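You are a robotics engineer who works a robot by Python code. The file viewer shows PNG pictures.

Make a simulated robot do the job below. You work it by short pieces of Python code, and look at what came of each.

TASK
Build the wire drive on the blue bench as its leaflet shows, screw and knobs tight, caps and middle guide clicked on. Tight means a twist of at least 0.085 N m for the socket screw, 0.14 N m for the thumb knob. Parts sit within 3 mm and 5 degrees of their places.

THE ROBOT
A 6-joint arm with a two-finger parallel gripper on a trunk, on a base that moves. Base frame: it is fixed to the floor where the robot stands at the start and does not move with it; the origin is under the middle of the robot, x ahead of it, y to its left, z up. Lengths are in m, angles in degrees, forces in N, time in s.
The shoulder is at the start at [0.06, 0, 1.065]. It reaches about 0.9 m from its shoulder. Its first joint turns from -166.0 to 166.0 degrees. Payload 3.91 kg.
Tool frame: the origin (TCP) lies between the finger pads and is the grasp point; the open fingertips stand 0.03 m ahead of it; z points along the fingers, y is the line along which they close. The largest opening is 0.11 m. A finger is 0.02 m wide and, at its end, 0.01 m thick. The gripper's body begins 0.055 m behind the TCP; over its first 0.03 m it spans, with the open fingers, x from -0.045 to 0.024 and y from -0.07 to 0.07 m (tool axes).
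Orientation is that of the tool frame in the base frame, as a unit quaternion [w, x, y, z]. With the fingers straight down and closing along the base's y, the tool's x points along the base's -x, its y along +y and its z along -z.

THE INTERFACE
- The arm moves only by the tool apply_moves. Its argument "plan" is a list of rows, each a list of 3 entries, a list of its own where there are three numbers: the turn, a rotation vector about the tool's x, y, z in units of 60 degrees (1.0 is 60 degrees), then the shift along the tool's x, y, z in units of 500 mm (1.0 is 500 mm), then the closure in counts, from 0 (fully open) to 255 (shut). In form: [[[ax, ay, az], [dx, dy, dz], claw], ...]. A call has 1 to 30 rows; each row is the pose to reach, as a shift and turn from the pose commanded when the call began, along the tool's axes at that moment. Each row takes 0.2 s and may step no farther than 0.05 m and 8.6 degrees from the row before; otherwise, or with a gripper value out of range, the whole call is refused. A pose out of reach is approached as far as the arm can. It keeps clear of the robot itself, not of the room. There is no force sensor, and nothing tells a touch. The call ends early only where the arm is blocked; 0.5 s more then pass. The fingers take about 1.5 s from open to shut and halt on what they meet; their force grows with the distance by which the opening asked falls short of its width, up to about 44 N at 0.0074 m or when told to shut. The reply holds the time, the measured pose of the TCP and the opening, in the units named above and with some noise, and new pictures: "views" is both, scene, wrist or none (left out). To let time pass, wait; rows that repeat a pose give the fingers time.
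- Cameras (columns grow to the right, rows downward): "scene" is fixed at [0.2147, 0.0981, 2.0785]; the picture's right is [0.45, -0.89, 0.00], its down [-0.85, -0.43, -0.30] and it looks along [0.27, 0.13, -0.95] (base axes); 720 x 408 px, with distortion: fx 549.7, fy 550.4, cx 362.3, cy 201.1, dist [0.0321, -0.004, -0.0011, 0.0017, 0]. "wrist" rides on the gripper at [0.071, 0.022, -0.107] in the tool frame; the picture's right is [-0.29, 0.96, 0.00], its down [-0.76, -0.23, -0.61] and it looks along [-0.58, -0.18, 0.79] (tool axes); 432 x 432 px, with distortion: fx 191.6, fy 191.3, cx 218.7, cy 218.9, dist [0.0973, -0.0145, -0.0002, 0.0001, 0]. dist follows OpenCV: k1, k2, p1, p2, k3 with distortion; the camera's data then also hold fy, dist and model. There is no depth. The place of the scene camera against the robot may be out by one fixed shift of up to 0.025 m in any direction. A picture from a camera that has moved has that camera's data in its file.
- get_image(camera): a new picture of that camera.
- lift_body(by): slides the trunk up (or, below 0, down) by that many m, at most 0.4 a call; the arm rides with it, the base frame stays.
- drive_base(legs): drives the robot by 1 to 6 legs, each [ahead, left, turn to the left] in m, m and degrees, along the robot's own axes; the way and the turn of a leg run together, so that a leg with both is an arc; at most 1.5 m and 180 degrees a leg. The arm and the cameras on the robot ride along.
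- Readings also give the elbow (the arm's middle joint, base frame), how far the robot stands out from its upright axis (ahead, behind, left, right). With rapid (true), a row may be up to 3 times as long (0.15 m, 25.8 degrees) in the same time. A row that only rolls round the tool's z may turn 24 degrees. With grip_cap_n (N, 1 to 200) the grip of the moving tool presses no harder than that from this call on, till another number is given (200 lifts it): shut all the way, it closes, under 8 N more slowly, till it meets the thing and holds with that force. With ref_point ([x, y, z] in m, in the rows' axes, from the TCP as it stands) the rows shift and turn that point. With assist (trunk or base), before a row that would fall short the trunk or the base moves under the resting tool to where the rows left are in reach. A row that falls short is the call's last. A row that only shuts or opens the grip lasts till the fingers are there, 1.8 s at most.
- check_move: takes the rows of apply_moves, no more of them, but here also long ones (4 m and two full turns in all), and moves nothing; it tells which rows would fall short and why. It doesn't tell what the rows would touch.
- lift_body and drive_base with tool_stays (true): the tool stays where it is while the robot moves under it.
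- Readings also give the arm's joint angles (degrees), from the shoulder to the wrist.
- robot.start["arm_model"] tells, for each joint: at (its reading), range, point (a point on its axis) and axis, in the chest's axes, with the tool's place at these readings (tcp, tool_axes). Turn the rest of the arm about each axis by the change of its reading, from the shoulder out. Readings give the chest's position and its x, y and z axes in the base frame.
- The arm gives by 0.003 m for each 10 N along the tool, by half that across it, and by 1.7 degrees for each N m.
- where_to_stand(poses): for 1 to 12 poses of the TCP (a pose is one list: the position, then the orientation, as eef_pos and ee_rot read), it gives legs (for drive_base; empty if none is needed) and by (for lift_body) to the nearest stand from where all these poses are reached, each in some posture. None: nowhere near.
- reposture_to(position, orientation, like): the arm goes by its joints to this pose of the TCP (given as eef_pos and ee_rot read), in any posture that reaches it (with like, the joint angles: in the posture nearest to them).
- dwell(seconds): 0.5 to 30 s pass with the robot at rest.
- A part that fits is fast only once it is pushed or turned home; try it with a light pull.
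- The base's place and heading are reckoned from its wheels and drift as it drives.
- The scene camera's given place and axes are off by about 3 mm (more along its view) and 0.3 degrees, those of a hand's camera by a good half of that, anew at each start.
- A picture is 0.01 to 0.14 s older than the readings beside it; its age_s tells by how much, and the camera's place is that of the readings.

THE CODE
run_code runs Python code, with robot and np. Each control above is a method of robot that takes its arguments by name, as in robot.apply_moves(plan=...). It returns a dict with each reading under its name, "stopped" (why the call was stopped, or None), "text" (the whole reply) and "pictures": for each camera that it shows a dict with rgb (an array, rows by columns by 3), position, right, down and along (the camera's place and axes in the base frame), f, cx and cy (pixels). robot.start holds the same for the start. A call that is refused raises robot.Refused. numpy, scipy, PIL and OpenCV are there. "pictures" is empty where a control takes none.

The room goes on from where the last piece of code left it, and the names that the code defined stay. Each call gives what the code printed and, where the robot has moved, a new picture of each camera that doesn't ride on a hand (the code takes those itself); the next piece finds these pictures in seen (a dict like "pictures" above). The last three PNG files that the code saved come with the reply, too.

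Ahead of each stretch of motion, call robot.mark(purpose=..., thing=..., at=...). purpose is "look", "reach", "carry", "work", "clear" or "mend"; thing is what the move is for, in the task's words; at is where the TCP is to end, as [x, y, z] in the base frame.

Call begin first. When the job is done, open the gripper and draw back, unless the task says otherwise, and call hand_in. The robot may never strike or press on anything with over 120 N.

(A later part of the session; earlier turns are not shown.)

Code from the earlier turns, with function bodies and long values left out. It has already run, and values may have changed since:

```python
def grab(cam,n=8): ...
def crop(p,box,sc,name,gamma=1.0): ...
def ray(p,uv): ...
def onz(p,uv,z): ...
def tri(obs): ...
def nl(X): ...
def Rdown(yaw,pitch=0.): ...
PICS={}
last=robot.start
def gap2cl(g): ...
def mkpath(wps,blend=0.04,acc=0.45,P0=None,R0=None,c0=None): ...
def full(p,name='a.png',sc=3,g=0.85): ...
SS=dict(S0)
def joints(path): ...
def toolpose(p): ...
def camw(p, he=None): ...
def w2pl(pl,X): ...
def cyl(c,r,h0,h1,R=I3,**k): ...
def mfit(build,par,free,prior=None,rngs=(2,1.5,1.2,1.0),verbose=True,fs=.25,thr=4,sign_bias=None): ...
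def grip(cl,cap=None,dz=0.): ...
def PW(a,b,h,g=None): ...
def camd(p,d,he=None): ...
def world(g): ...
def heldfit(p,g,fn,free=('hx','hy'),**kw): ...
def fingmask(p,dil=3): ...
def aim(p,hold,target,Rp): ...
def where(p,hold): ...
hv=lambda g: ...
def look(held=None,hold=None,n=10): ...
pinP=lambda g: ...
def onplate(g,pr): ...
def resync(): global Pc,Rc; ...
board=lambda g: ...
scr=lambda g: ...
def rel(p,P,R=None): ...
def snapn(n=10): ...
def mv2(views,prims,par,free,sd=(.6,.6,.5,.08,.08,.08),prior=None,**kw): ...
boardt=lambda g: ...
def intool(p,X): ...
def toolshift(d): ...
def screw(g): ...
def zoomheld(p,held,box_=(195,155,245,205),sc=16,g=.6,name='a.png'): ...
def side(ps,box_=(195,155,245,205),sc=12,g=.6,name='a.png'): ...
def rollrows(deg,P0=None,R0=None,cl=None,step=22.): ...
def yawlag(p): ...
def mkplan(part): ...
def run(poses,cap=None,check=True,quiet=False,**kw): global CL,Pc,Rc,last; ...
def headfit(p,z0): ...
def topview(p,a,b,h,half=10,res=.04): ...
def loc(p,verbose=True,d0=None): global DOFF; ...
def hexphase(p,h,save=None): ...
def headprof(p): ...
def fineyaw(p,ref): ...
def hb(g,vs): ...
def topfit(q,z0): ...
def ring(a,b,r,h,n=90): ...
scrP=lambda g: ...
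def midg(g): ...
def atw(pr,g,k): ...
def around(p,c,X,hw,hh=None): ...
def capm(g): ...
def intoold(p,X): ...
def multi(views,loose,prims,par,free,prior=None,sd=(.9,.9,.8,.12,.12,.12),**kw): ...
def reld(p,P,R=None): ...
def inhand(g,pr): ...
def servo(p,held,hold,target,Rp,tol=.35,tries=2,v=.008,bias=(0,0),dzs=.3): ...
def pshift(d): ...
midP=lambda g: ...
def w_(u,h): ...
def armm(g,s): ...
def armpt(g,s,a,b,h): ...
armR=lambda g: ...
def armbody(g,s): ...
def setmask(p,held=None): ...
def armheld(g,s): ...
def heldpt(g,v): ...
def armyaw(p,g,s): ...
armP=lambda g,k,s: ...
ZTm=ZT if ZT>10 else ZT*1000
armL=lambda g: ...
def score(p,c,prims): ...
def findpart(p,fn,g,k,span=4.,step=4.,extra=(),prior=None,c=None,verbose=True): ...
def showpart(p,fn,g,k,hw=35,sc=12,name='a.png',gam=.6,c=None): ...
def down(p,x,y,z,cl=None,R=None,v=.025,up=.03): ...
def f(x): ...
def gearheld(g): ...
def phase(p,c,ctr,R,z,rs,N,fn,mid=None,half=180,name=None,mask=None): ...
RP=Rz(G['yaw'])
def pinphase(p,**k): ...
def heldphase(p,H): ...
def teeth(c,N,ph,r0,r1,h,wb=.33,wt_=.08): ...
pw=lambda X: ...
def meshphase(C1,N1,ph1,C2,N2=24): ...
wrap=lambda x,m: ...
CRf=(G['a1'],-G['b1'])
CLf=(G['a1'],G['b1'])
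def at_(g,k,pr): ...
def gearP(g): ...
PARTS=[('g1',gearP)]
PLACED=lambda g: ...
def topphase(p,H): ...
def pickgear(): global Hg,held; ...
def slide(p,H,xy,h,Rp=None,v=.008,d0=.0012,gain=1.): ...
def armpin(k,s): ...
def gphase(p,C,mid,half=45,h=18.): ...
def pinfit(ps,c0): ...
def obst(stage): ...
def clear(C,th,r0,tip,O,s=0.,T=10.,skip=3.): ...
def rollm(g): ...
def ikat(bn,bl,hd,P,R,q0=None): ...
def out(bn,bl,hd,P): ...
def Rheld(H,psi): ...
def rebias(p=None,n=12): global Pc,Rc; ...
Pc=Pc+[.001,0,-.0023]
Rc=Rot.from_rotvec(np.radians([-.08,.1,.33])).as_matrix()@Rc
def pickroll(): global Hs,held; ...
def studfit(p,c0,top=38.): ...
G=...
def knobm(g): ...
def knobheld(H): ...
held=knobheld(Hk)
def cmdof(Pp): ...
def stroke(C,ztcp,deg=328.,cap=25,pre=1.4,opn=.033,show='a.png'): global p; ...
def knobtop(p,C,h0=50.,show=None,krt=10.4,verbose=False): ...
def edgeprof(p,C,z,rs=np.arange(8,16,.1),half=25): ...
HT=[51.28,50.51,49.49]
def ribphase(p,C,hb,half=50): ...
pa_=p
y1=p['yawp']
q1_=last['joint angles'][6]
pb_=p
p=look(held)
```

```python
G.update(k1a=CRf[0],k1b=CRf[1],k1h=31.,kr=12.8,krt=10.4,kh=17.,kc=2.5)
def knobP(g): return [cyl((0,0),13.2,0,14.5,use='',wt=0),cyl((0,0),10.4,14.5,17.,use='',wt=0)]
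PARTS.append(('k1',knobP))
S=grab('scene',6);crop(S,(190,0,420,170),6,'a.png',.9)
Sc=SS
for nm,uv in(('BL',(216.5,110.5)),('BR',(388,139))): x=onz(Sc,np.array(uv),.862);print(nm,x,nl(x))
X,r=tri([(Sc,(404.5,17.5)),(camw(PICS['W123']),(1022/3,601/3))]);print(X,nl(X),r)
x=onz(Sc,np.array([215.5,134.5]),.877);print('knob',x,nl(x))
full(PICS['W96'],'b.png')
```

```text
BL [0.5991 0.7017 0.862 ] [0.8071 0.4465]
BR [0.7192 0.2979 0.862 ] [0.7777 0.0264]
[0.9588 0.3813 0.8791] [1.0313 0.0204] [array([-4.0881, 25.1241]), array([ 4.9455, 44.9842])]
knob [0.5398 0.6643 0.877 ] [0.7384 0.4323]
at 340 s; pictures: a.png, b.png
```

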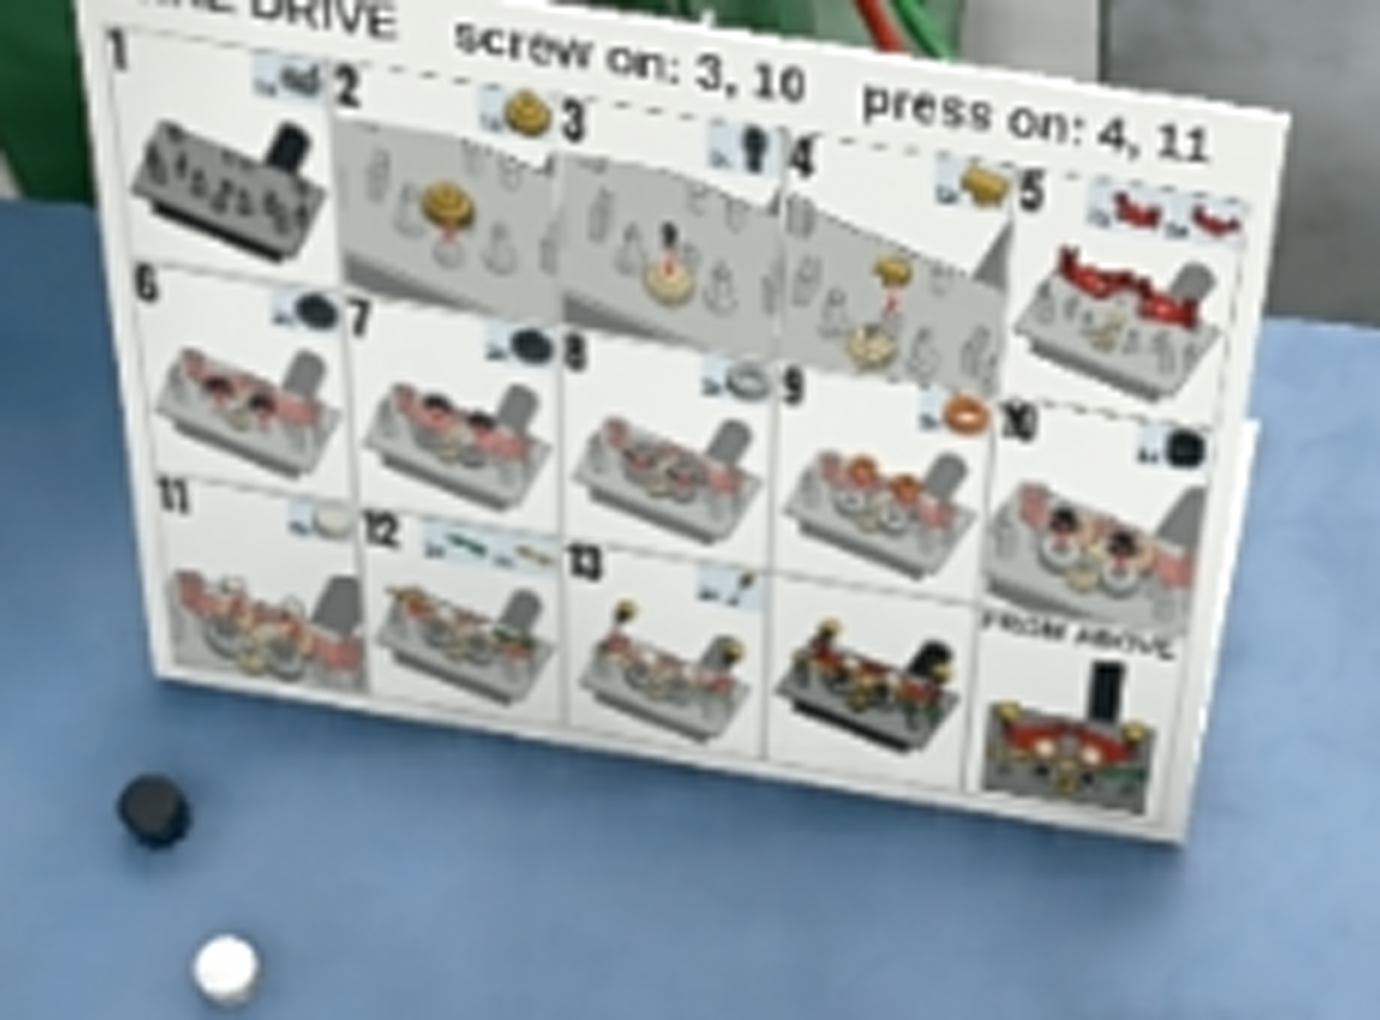

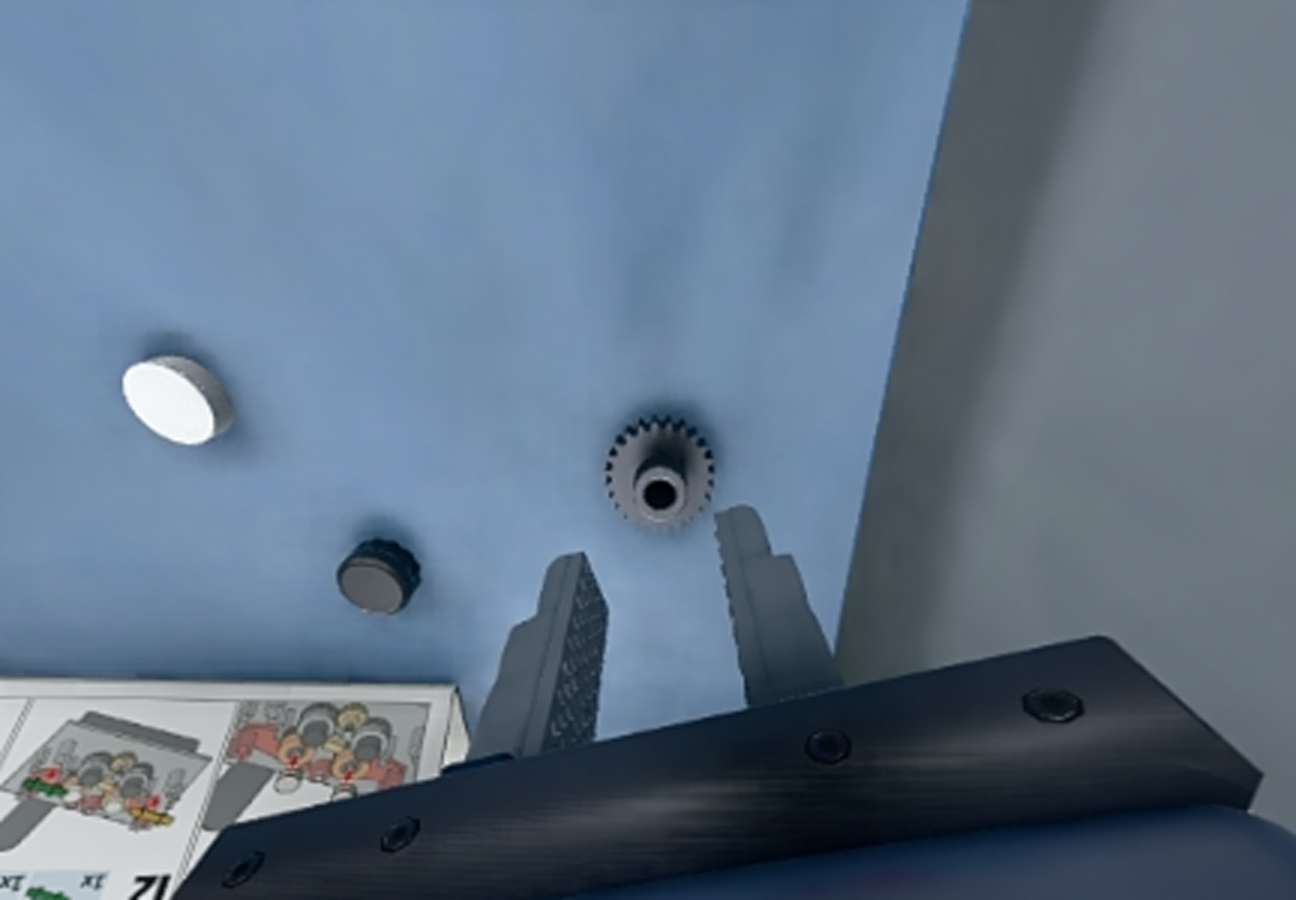

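```python
BR=onz(Sc,np.array((388,139)),.862);BL=onz(Sc,np.array((216.5,110.5)),.862);u=(BL-BR)/np.linalg.norm(BL-BR);d=ray(Sc,np.array((404.5,17.5)))[0];o=np.asarray(Sc['position']);T=o+d*((BR-o)@u)/(d@u);print(T,nl(T),np.linalg.norm(T-BR))
c=camw(PICS['W96']);KN1=onz(c,np.array([371,586])/3,.877)*1000;CP1=onz(c,np.array([168,401])/3,.872)*1000;print(KN1,CP1)
robot.mark(purpose='reach',thing='second thumb knob',at=[KN1[0]/1000,KN1[1]/1000,.894])
Ph=np.array([KN1[0]/1000-.003,KN1[1]/1000-.008,.95])
wp=[dict(P=Pc+[0,0,.055],v=.03,b=.02),dict(P=[.49,.42,1.03],R=Rdown(-45)),dict(P=Ph+[-.015,-.045,.03],R=Rdown(30),cl=gap2cl(.04)),dict(P=Ph,R=Rdown(45))]
path=mkpath(wp);J=joints(path+[(np.r_[KN1[:2]/1000,.894],Rdown(45),0)]);print(len(path),J.min(0).round(0),J.max(0).round(0))
run(path)
p=snapn();p1=p
Km=dict(kr=12.8,krt=10.45,kh=17.,kc=2.5,gx=KN1[0],gy=KN1[1],zt=ZTm-.5)
g1=findpart(p1,knobm,Km,'g',span=3,step=3,extra=['kr','krt']);showpart(p,knobm,g1,'g',hw=25,sc=14)
```

```text
[0.801  0.3222 1.2137] [0.8628 0.0204] 0.36187861071237465
[542.9673 669.4422 877.    ] [497.521  609.6607 872.    ]
26 [-44.   3.   0.  17.   0.  48.  20.   0.] [-15.  79.   0. 124.   0.  87. 167.   0.]
t 346.0 gap 0.0396 q [-43.8, 72.5, 0.0, 20.3, 0.2, 87.4, 19.8] meas-cmd [-2.8  1.1 -0.6] [-0.28  0.38 -0.18]
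  W155 [538.8 661.5 950.3]
n 91 mad 0.082 gx=543.77(0.10) gy=666.39(0.09) kr=12.87(0.20) krt=10.46(0.07)
at 346 s; pictures: scene, a.png
```

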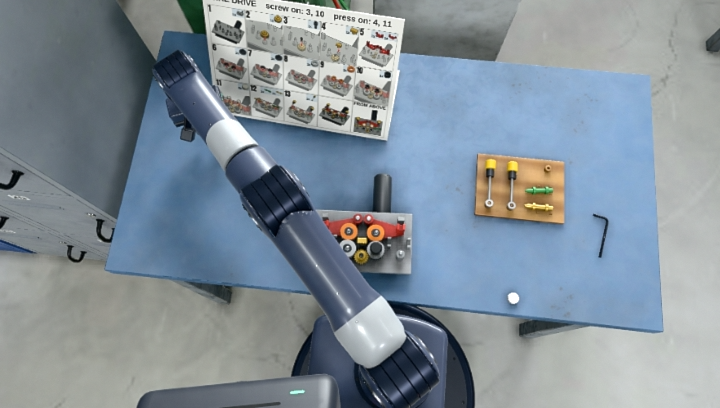

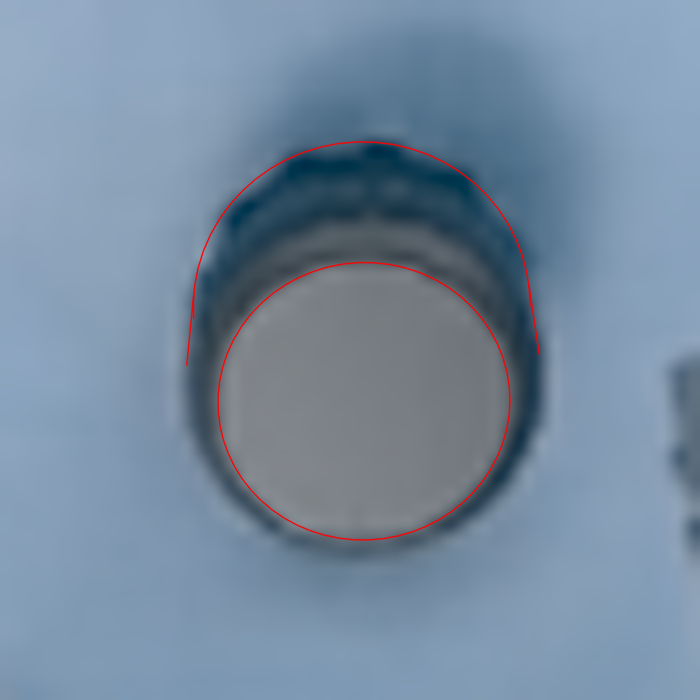

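```python
down(p1,g1['gx'],g1['gy'],894.3,gap2cl(.036),v=.02,up=.026)
p=snapn();g2=findpart(p,knobm,dict(g1,zt=ZTm),'g',span=2,step=2,extra=['kr','krt']);showpart(p,knobm,g2,'g',hw=35,sc=10);t_=intool(p,[g2['gx'],g2['gy'],g2['zt']]);print(t_);p2=p
```

```text
t 347.2 gap 0.0357 q [-43.5, 77.6, 0.0, 19.7, 0.2, 83.0, 19.0] meas-cmd [-2.  -1.3 -1.7] [-0.24  0.27  0.43]
  W156 [544.1 665.2 893.3]
n 87 mad 0.092 gx=542.94(0.07) gy=666.19(0.06) kr=12.63(0.17) krt=10.47(0.05)
[-0.0667  1.455  33.1932]
at 347 s; pictures: scene, a.png
```

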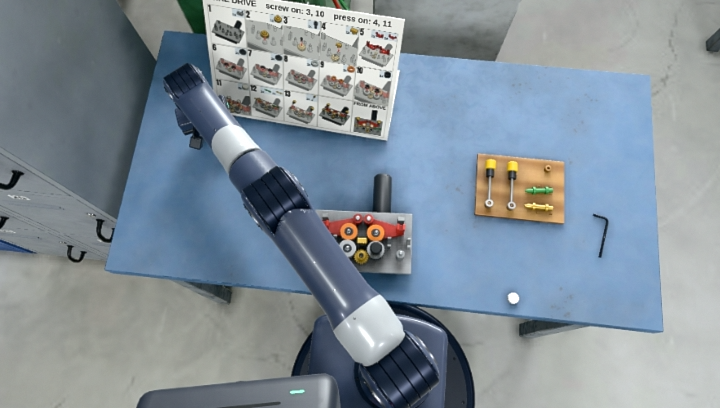

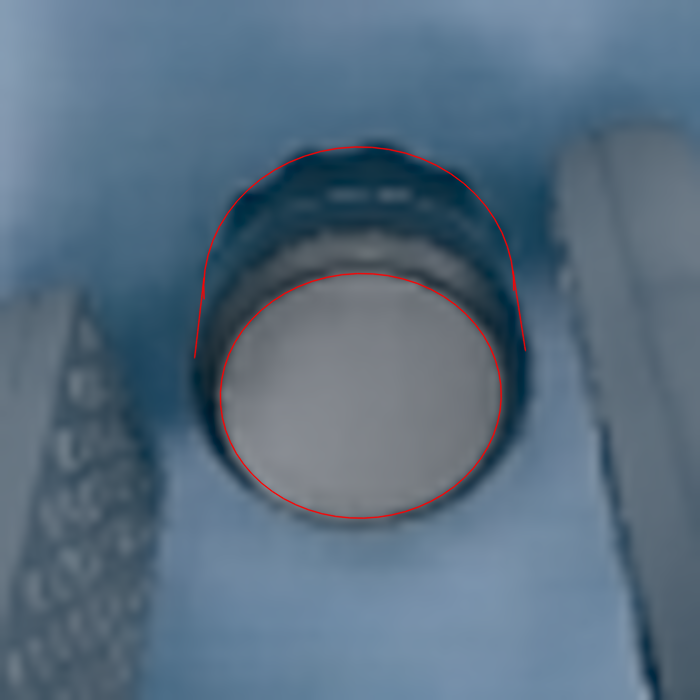

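```python
grip(255,cap=25);p=snapn();p3=p
hz=(toolpose(p2)[0][2]+toolpose(p)[0][2])/2*1000-ZTm;print(hz)
Hk=heldfit(p,dict(kr=12.8,krt=10.4,kh=17.,kc=2.5,hx=0.,hy=0.,hz=hz,rx=0.,ry=0.,rz=0.),knobm,free=('hx','hy','hz'),prior=dict(hz=.5),rngs=(2,1.5,1.2,1))
held=knobheld(Hk)
robot.mark(purpose='carry',thing='second thumb knob',at=list(PW(*CLf,68)))
Rt=Rdown(G['yaw']+186);tp=PW(CLf[0]-1.2,CLf[1]-1.4,46)-Rt@hv(Hk)/1000
wp=[dict(P=Pc+[-.004,-.008,.04],v=.03,b=.02),dict(P=[.48,.47,1.03],R=Rdown(125)),dict(P=tp+[0,0,.05],R=Rt,b=.025),dict(P=tp,v=.02)]
path=mkpath(wp,acc=.4);J=joints(path);print(len(path),J.min(0).round(0),J.max(0).round(0))
run(path)
p=look(held,hv(Hk));Hb=heldfit(p,Hk,knobm,free=('hx','hy'))
zoomheld(p,inhand(Hk,knobm(Hk)),(180,130,260,210),10,g=.5)
```

```text
t 348.3 gap 0.0248 q [-43.5, 77.4, 0.0, 20.0, 0.2, 82.5, 19.0] meas-cmd [-2.1 -0.9 -1.6] [0.06 0.15 0.18]
  W157 [544.2 666.1 893.9]
33.4814241061199
n 67 mad 0.131 hx=0.01(0.24) hy=0.01(0.11) hz=33.47(0.41)
26 [ -43.    4.    0.   20.    0.   50. -162.    0.] [-27.  76.   0. 121.   0.  83.  19.   0.]
t 354.7 gap 0.0248 q [-27.5, 8.8, 0.0, 120.9, 0.0, 50.4, -161.9] meas-cmd [-1.8  0.8  0.8] [-0.14  0.08 -0.02]
  loc n 1821 mad 0.30 d [ 0.1  2.3 -0.7  0.   0.4  0.1] | tool [-24.54  30.34  80.61] yaw -173.93 zaxis(deg) [-0.51  0.12]
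  held at [-24.83  30.4   47.14]
  true-cmd [0.2  1.66 1.14] W158
n 73 mad 0.114 hx=0.07(0.07) hy=0.13(0.08)
at 355 s; pictures: scene, a.png
```

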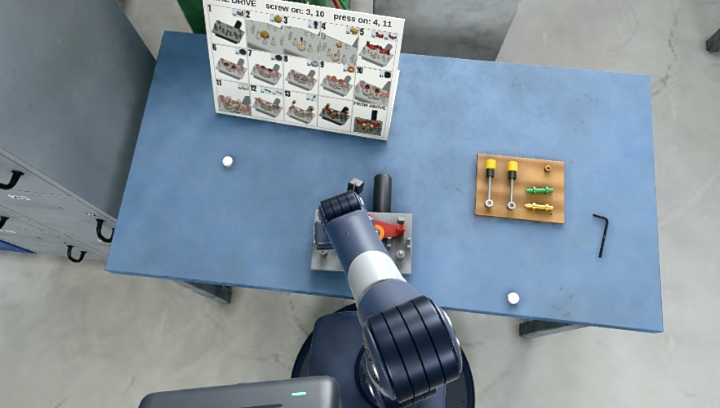

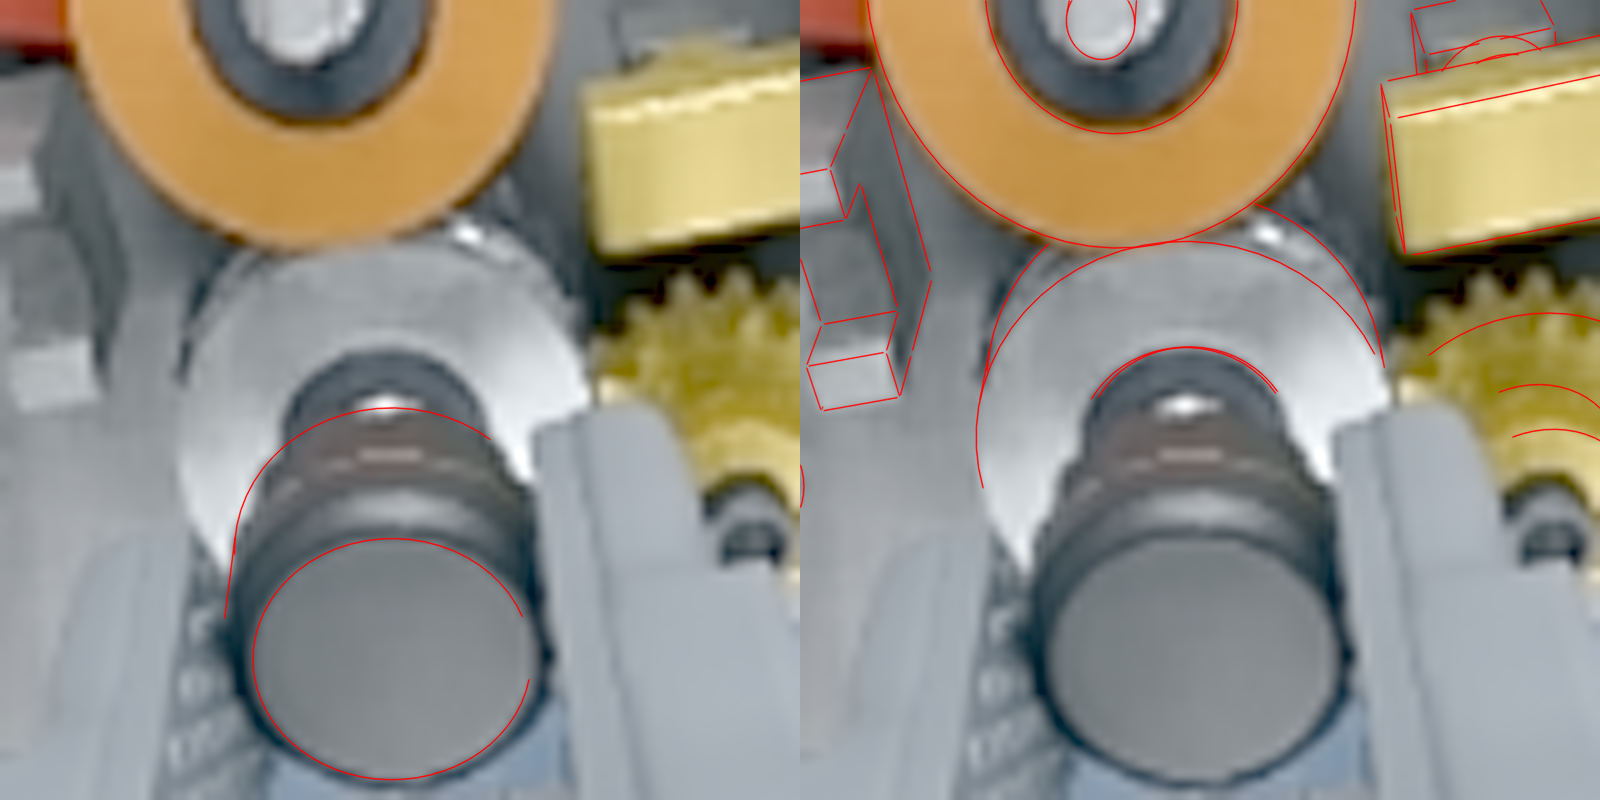

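```python
Hk=heldfit(p,dict(Hk,hz=32.9),knobm,free=('hx','hy'))
C=np.array(CLf)
slide(p,Hk,C,41.,gain=.85,v=.006)
p=look(held,hv(Hk))
assert np.linalg.norm(where(p,hv(Hk))[:2]-C)<1.3
pk0=p
slide(p,Hk,C,34.3,gain=.9,v=.004,d0=.0004)
p=look(held,hv(Hk));Hb=heldfit(p,Hk,knobm,free=('hx','hy'));print(knobtop(p,C,52.),ribphase(p,C,35.))
side([pk0,p],(180,130,260,215),10,g=.5)
```

```text
n 72 mad 0.109 hx=0.39(0.07) hy=0.22(0.08)
t 355.5 gap 0.0248 q [-27.5, 9.9, 0.0, 121.4, 0.0, 48.8, -161.9] meas-cmd [-1.4 -0.3 -0.3] [-0.14  0.08 -0.02]
  loc n 1744 mad 0.31 d [ 0.1  1.7  0.1  0.   0.6 -0. ] | tool [-23.75  30.44  73.28] yaw -173.97 zaxis(deg) [-0.67  0.13]
  held at [-23.73  30.33  40.38]
  true-cmd [0.22 1.9  0.52] W159
t 356.2 gap 0.0248 q [-27.3, 10.8, 0.0, 121.6, 0.1, 47.9, -162.2] meas-cmd [ 0.1 -0.8  1. ] [-0.09  0.33 -0.02]
  loc n 1709 mad 0.32 d [ 1.   1.6 -0.   0.1  0.4  0. ] | tool [-23.42  30.17  68.39] yaw -173.97 zaxis(deg) [-0.61  0.21]
  held at [-23.36  30.1   35.49]
  true-cmd [0.37 1.87 1.71] W160
n 72 mad 0.133 hx=0.27(0.07) hy=0.20(0.08)
52.125541566148286 [10.3  5.1]
at 356 s; pictures: scene, a.png
```

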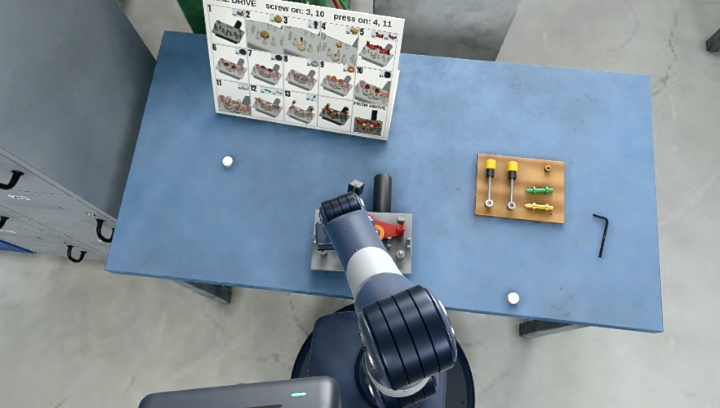

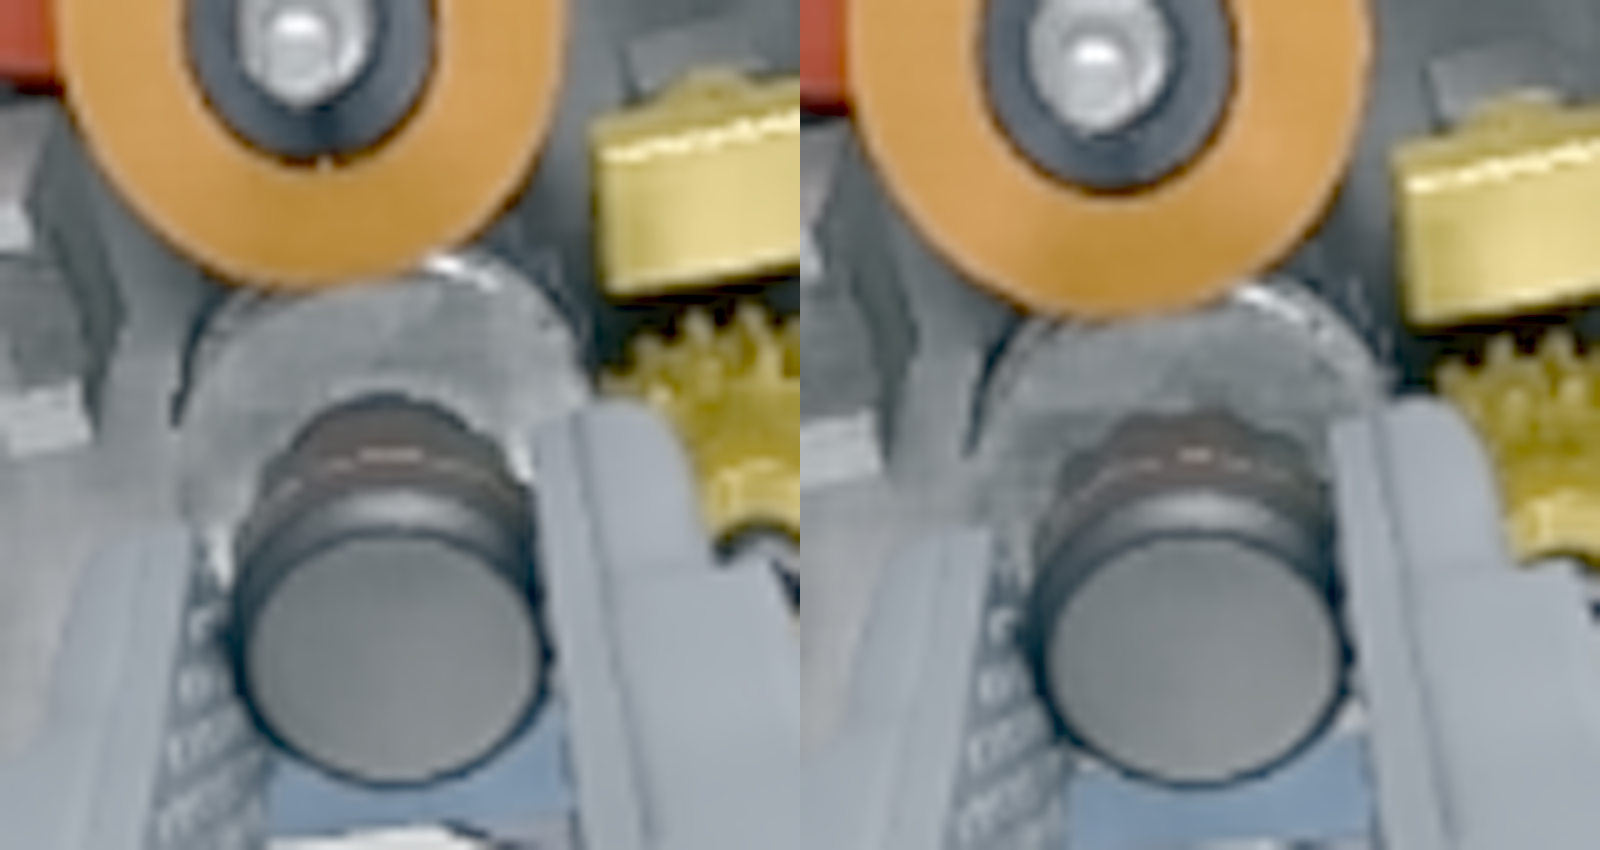

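```python
robot.mark(purpose='work',thing='second thumb knob',at=list(Pc))
bias=np.array([.5,1.8,.5])
P1=Pc-[0,0,.0007]
run([(P1,Rc,255)]+rollrows(328,P1,Rc,cl=255))
p=look(held);HT=[52.1,round(knobtop(p,CLf,51.2),2)];print(HT,ribphase(p,CLf,HT[-1]-17))
assert .45<HT[-2]-HT[-1]<1.5
for i in range(3):
    z=w2pl([G['x'],G['y'],G['z'],G['yaw']],Pc)[2]+bias[2]
    HT.append(stroke(CLf,z,pre=1.0,cap=25));print(HT,ribphase(p,CLf,HT[-1]-17))
    assert .4<HT[-2]-HT[-1]<1.5
```

```text
t 360.0 gap 0.0248 q [-27.3, 10.9, 0.0, 121.7, 0.1, 47.4, 165.4] meas-cmd [-0.2 -0.9  1.4] [0.1  0.06 0.36]
  loc n 1581 mad 0.30 d [ 0.2  1.9 -0.4  0.   0.6  0.1] | tool [-23.36  29.96  67.56] yaw -141.46 zaxis(deg) [-0.66  0.29]
  true-cmd [0.43 1.67 1.58] W161
[52.1, np.float64(51.17)] [13.8  5.6]
t 368.5 gap 0.0251 q [-27.3, 11.2, 0.0, 121.8, 0.3, 46.8, 165.9] meas-cmd [0.1 1.2 0.2] [ 0.41 -0.02 -0.15]
  loc n 1563 mad 0.29 d [ 0.9  2.3  0.1 -0.   0.7  0.2] | tool [-21.95  31.04  65.76] yaw -142.11 zaxis(deg) [-0.49  0.53]
  true-cmd [1.84 2.75 0.78] W162
[52.1, np.float64(51.17), 50.39] [15.9  4.9]
t 377.2 gap 0.0251 q [-27.6, 11.4, 0.0, 121.8, -0.2, 46.7, 166.3] meas-cmd [-0.5  0.5  1.6] [-0.04 -0.16  0.11]
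  loc n 1551 mad 0.31 d [1.4 3.  0.7 0.  0.6 0.1] | tool [-22.6   30.76  64.61] yaw -141.77 zaxis(deg) [-0.5   0.09]
  true-cmd [1.19 2.47 0.63] W163
[52.1, np.float64(51.17), 50.39, 49.42] [18.3  4.2]
t 386.2 gap 0.0251 q [-27.2, 11.7, 0.0, 121.8, 0.4, 46.5, 165.5] meas-cmd [ 0.8  0.6 -0.7] [0.08 0.31 0.11]
  loc n 1548 mad 0.29 d [-0.2  3.1 -0.4  0.1  0.6  0. ] | tool [-22.14  30.85  62.84] yaw -141.83 zaxis(deg) [-0.83  0.44]
  true-cmd [ 1.65  2.55 -0.14] W164
[52.1, np.float64(51.17), 50.39, 49.42, 48.5] [20.4  4.8]
at 386 s; pictures: scene, a.png
```

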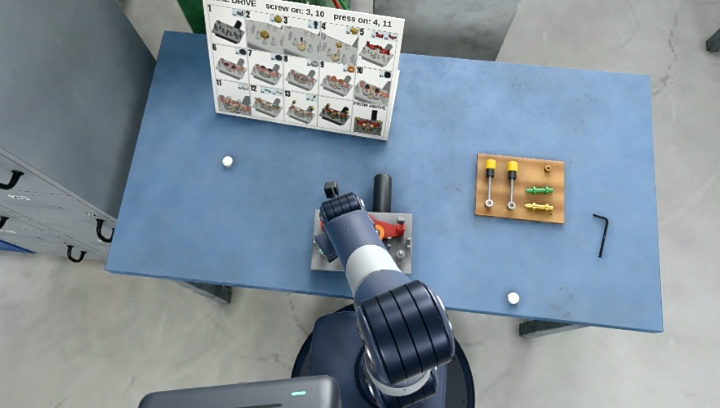

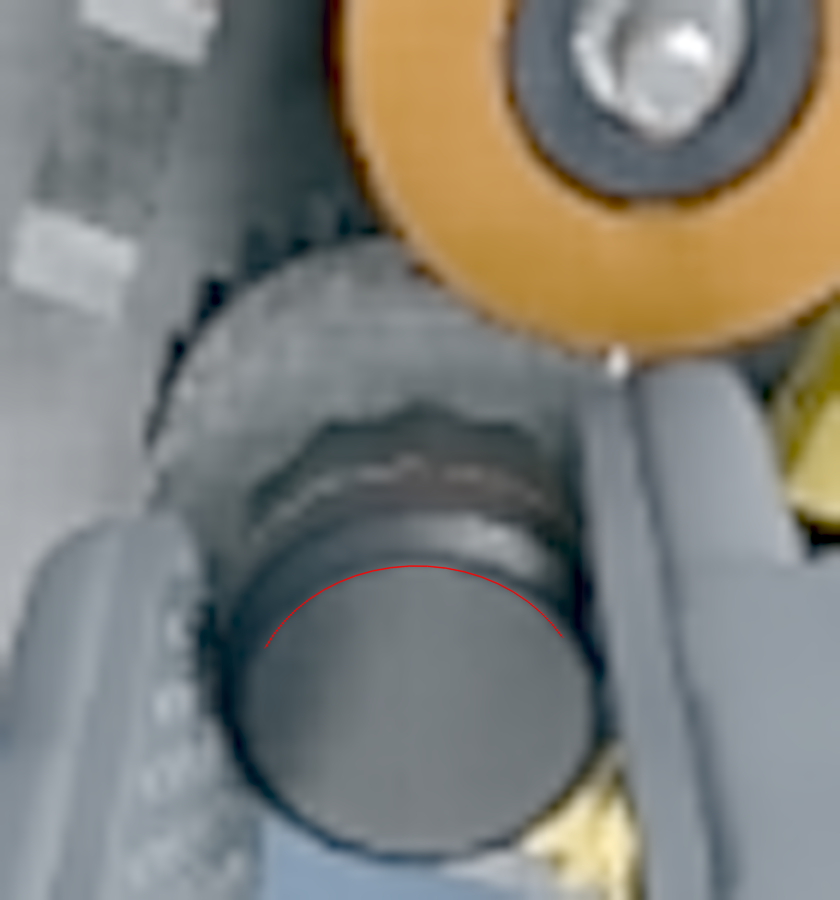

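```python
pa_=p
co=gap2cl(.033);P0=Pc+[0,0,.0016]
run([(Pc,Rc,co),(P0,Rc,co)],quiet=True)
HT.append(stroke(CLf,w2pl([G['x'],G['y'],G['z'],G['yaw']],Pc)[2]+bias[2],deg=195.,pre=.6,cap=200));print(HT,ribphase(p,CLf,HT[-1]-17),'free turning would give',(20.4-195)%30)
y1=p['yawp'];pb_=p
run([(Pc,Rc,co)])
p=look(held);print('give',y1-p['yawp'],ribphase(p,CLf,31.),knobtop(p,CLf,48.))
side([pa_,pb_,p],(185,140,255,215),8,g=.5)
```

```text
t 393.2 gap 0.0249 q [-27.3, 11.5, 0.0, 121.6, 0.2, 47.0, 165.1] meas-cmd [0.2 0.6 0.7] [0.04 0.16 0.78]
  loc n 1539 mad 0.30 d [0.3 1.3 0.7 0.  0.7 0.1] | tool [-22.1   30.96  64.84] yaw -141.14 zaxis(deg) [-0.83  0.31]
  true-cmd [1.69 2.67 0.86] W165
[52.1, np.float64(51.17), 50.39, 49.42, 48.5, 48.19] [11.2  6.2] free turning would give 5.400000000000006
t 393.8 gap 0.0327 q [-27.2, 11.6, 0.0, 121.6, 0.2, 47.0, 165.6] meas-cmd [0.7 0.4 0.4] [-0.14  0.45  0.11]
  loc n 1577 mad 0.31 d [ 0.2  1.1  0.3 -0.   0.7 -0. ] | tool [-21.6   30.58  64.57] yaw -141.85 zaxis(deg) [-0.89  0.26]
  true-cmd [2.19 2.28 0.59] W166
give 0.7125263440902359 [11.9  5.4] 48.03972949370658
at 394 s; pictures: scene, a.png
```

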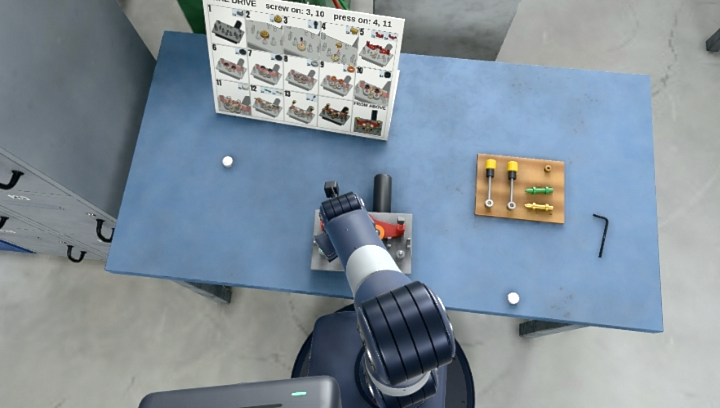

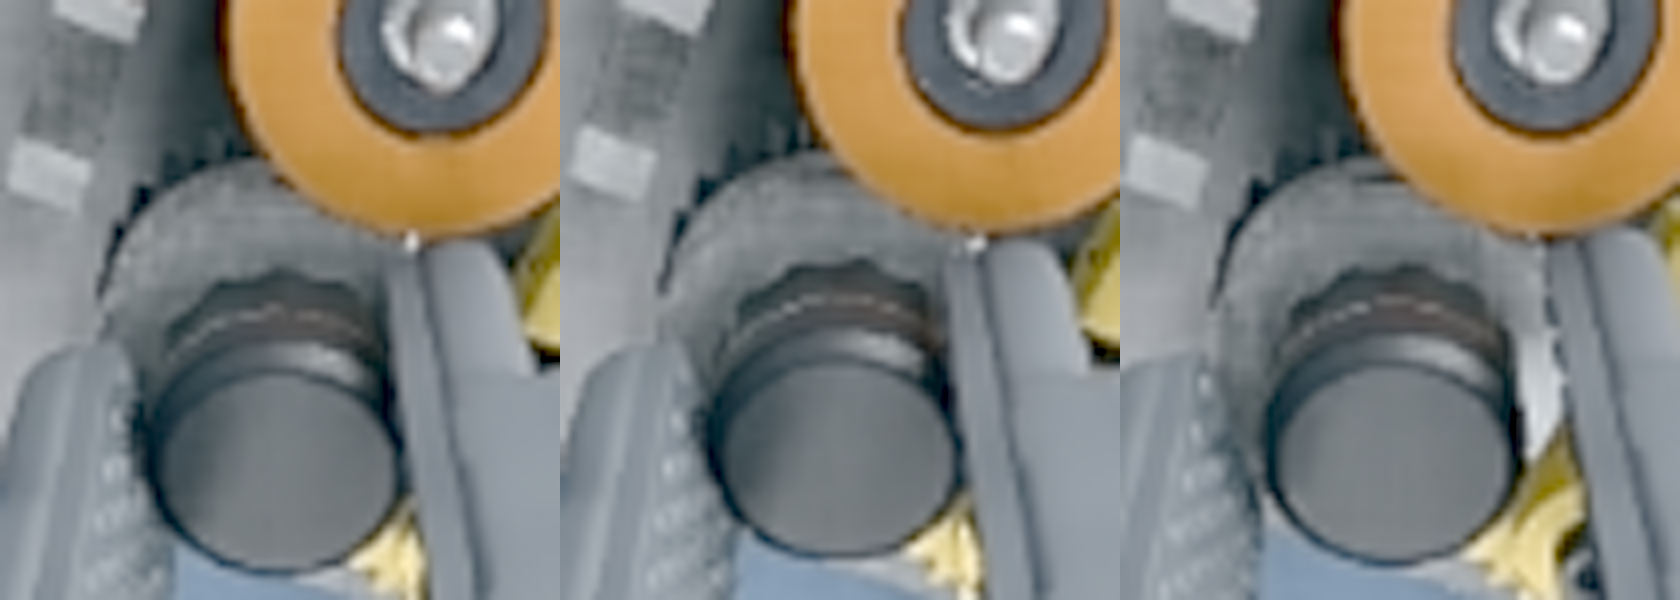

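```python
G.update(k2a=CLf[0],k2b=CLf[1],k2h=31.);PARTS.append(('k2',knobP))
ps=[PICS[k] for k in('W154','W158','W166')]
G=mfit(lambda g:[(q,camd(q,q['d']),world(g)) for q in ps],G,['Ra','Rb','Rya','La','Lb','Lya','o1a','o1b','o2a','o2b'],rngs=(2,1.5,1.2));print(armpin('L',1),armpin('R',-1))
robot.mark(purpose='reach',thing='white cap',at=[.498,.608,.893])
wp=[dict(P=Pc+[0,0,.055],v=.03,b=.02),dict(P=[.48,.52,1.01],R=Rdown(-45),cl=gap2cl(.036)),dict(P=[.499,.607,.955],R=Rdown(-25))]
path=mkpath(wp);J=joints(path);print(len(path),J.min(0).round(0),J.max(0).round(0))
run(path)
p=snapn();p1=p
Cm=dict(cr=11.65,chh=11.5,gx=498.,gy=607.5,zt=ZTm-.5)
g1=findpart(p1,capm,Cm,'g',span=3,step=3,extra=['cr','chh']);showpart(p,capm,g1,'g',hw=25,sc=14,gam=1.5)
```

```text
n 5008 mad 0.216 Ra=47.02(0.02) Rb=-11.60(0.02) Rya=0.03(0.03) La=46.99(0.02) Lb=11.59(0.02) Lya=-1.11(0.03) o1a=13.07(0.02) o1b=29.17(0.02) o2a=12.66(0.02) o2b=-28.45(0.03)
[13.32   29.7938] [ 13.0175 -29.1638]
16 [-45.   6.   0.  49.   0.  49.  91.   0.] [-28.  58.   0. 121.   0.  74. 166.   0.]
t 397.9 gap 0.0348 q [-44.9, 57.9, 0.0, 48.4, 0.4, 73.6, 90.7] meas-cmd [-1.1  1.  -0.7] [ 0.19  0.31 -0.18]
  W167 [499.1 609.4 954.5]
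n 88 mad 0.066 gx=498.60(0.15) gy=607.44(0.15) cr=11.57(0.08) chh=11.00(0.57)
at 398 s; pictures: scene, a.png
```

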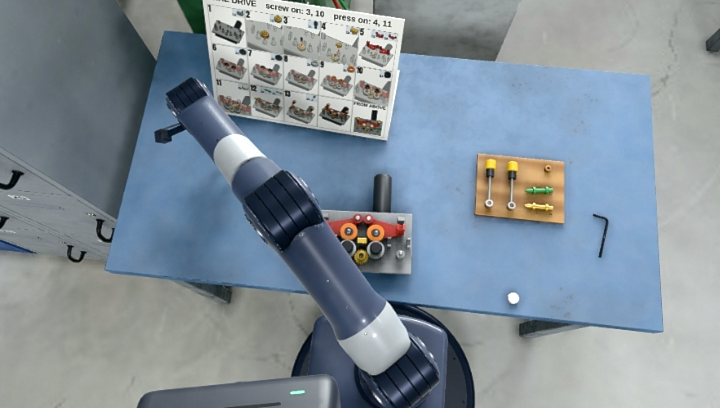

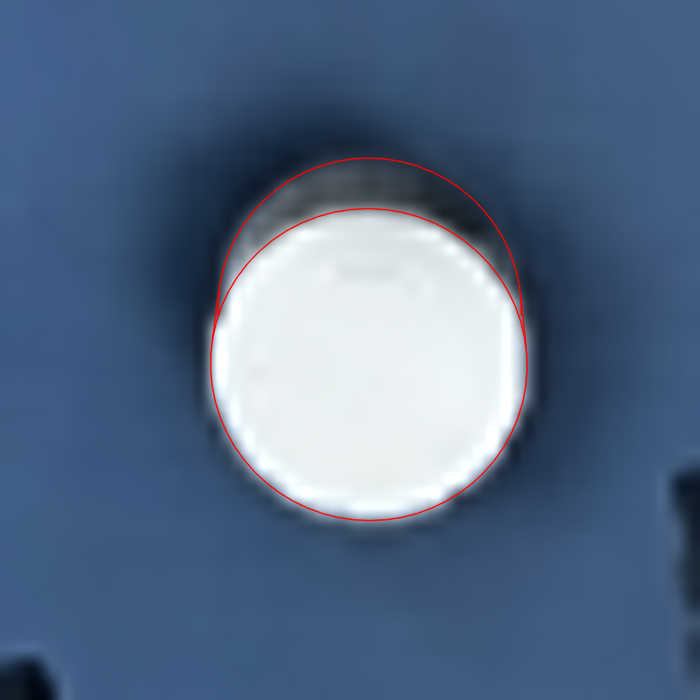

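```python
down(p1,g1['gx'],g1['gy'],894.3,gap2cl(.034),v=.022)
p=snapn();g2=findpart(p,capm,dict(g1,zt=ZTm),'g',span=2,step=2,extra=['cr','chh']);showpart(p,capm,g2,'g',hw=35,sc=12,gam=1.2);t_=intool(p,[g2['gx'],g2['gy'],g2['zt']]);print(t_);p2=p
```

```text
t 399.1 gap 0.0348 q [-44.9, 62.1, 0.0, 51.5, 0.4, 66.4, 90.6] meas-cmd [-0.9  0.7  0.1] [ 0.07  0.34 -0.18]
  W168 [498.5 605.4 892.6]
n 91 mad 0.084 gx=497.98(0.11) gy=606.90(0.10) cr=11.42(0.06) chh=11.05(0.30)
[ 0.8445  1.2079 32.4617]
at 399 s; pictures: scene, a.png
```

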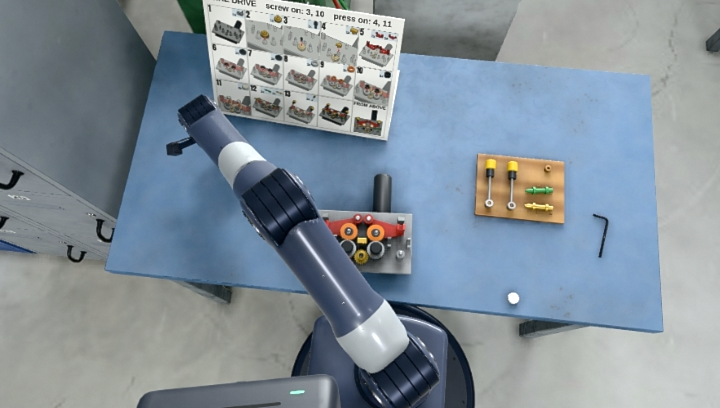

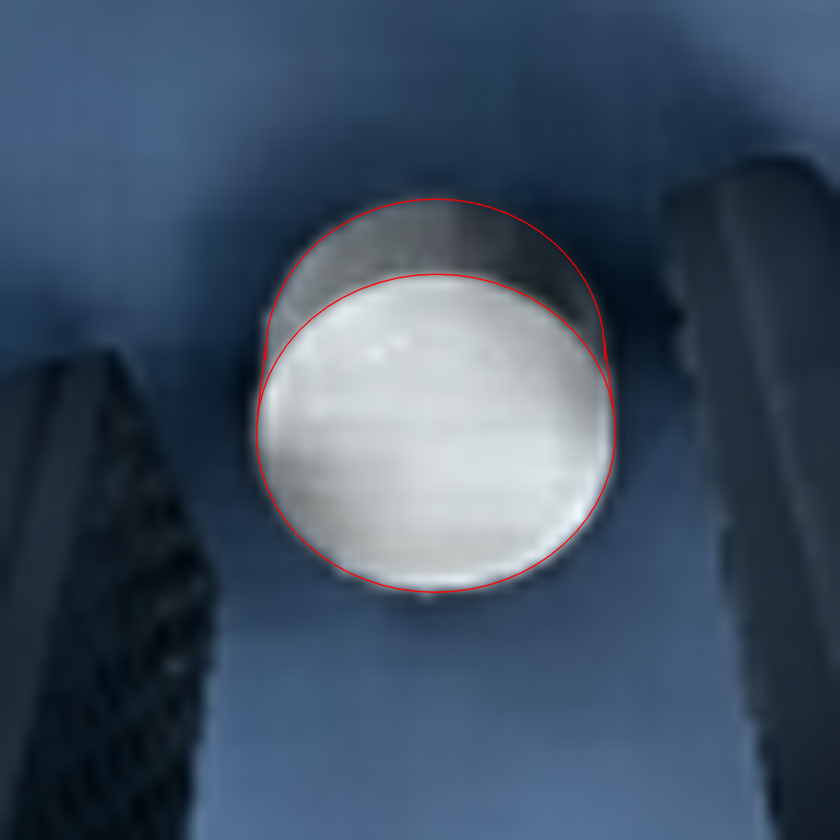

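```python
def studfit(ps,c0):
    f=lambda g:onplate(G,[cyl((g['a'],g['b']),4.8,30.,30.9,use='t',n=40),cyl((g['a'],g['b']),2.5,30.9,38.6,use='ts',wt=.7)])
    g=mfit(lambda g:[(q,camd(q,q['d']),f(g)) for q in ps],dict(a=c0[0],b=c0[1]),['a','b'],rngs=(1.5,1.2,1));return np.array([g['a'],g['b']])
for k in('W130','W158','W159','W166'): print(k,end=' ');studfit([PICS[k]],armpin('L',1))
for k in('W147','W152','W154','W158'): print(k,end=' ');studfit([PICS[k]],armpin('R',-1))
SL=studfit([PICS[k] for k in('W130','W158','W159','W166')],armpin('L',1));SR=studfit([PICS[k] for k in('W147','W152','W154','W158')],armpin('R',-1))
def pickcap():
    global Hc,held
    grip(255,cap=200);p=snapn()
    hz=(toolpose(p2)[0][2]+toolpose(p)[0][2]+last['eef_pos'][2])/3*1000-ZTm;print(hz)
    Hc=heldfit(p,dict(cr=11.5,chh=11.,hx=t_[0],hy=0.,hz=hz,rx=0.,ry=0.,rz=0.),capm,free=('hx','hy','cr'),rngs=(2,1.5,1.2,1));held=inhand(Hc,capm(Hc));return p
p=pickcap()
robot.mark(purpose='carry',thing='white cap',at=list(PW(*SL,64)))
Rt=Rdown(G['yaw']);tp=PW(SL[0]-1.,SL[1]-2.,46)-Rt@hv(Hc)/1000
wp=[dict(P=Pc+[0,-.005,.06],v=.035,b=.03),dict(P=[.475,.42,1.03],R=Rdown(10)),dict(P=tp+[0,0,.045],R=Rt,b=.025),dict(P=tp,v=.02)]
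run(mkpath(wp,acc=.4))
p=look(held,hv(Hc));Hb=heldfit(p,Hc,capm,free=('hx','hy'))
zoomheld(p,held,(180,120,260,210),10,g=.9)
```

```text
W130 n 78 mad 0.102 a=13.30(0.14) b=29.76(0.15)
W158 n 84 mad 0.177 a=13.91(0.08) b=29.61(0.08)
W159 n 84 mad 0.180 a=14.06(0.07) b=29.63(0.08)
W166 n 81 mad 0.133 a=14.07(0.07) b=29.86(0.07)
W147 n 81 mad 0.132 a=13.78(0.07) b=-29.31(0.07)
W152 n 82 mad 0.164 a=13.74(0.07) b=-29.24(0.07)
W154 n 83 mad 0.165 a=13.76(0.07) b=-29.21(0.07)
W158 n 77 mad 0.169 a=13.72(0.07) b=-29.22(0.08)
n 324 mad 0.188 a=14.02(0.04) b=29.75(0.04)
n 323 mad 0.161 a=13.75(0.03) b=-29.24(0.04)
t 399.9 gap 0.0216 q [-44.8, 62.1, 0.0, 51.5, 0.4, 66.5, 90.6] meas-cmd [-1.   0.4  0.3] [-0.04  0.36 -0.07]
  W169 [498.4 605.1 892.7]
33.18339736240887
n 63 mad 0.121 hx=0.61(0.07) hy=0.36(0.09) cr=11.45(0.06)
t 403.8 gap 0.0216 q [-24.3, 13.9, 0.0, 115.2, 0.1, 51.0, 21.0] meas-cmd [-0.3 -0.5 -0.3] [ 0.    0.   -0.03]
  loc n 1669 mad 0.24 d [ 0.6  1.3  0.1  0.  -0.2  0.1] | tool [13.27 29.25 79.42] yaw -0.02 zaxis(deg) [ 0.14 -0.04]
  held at [12.74 29.58 46.24]
  true-cmd [-0.36  1.86  0.24] W170
n 62 mad 0.119 hx=0.58(0.06) hy=0.31(0.08)
at 404 s; pictures: scene, a.png
```

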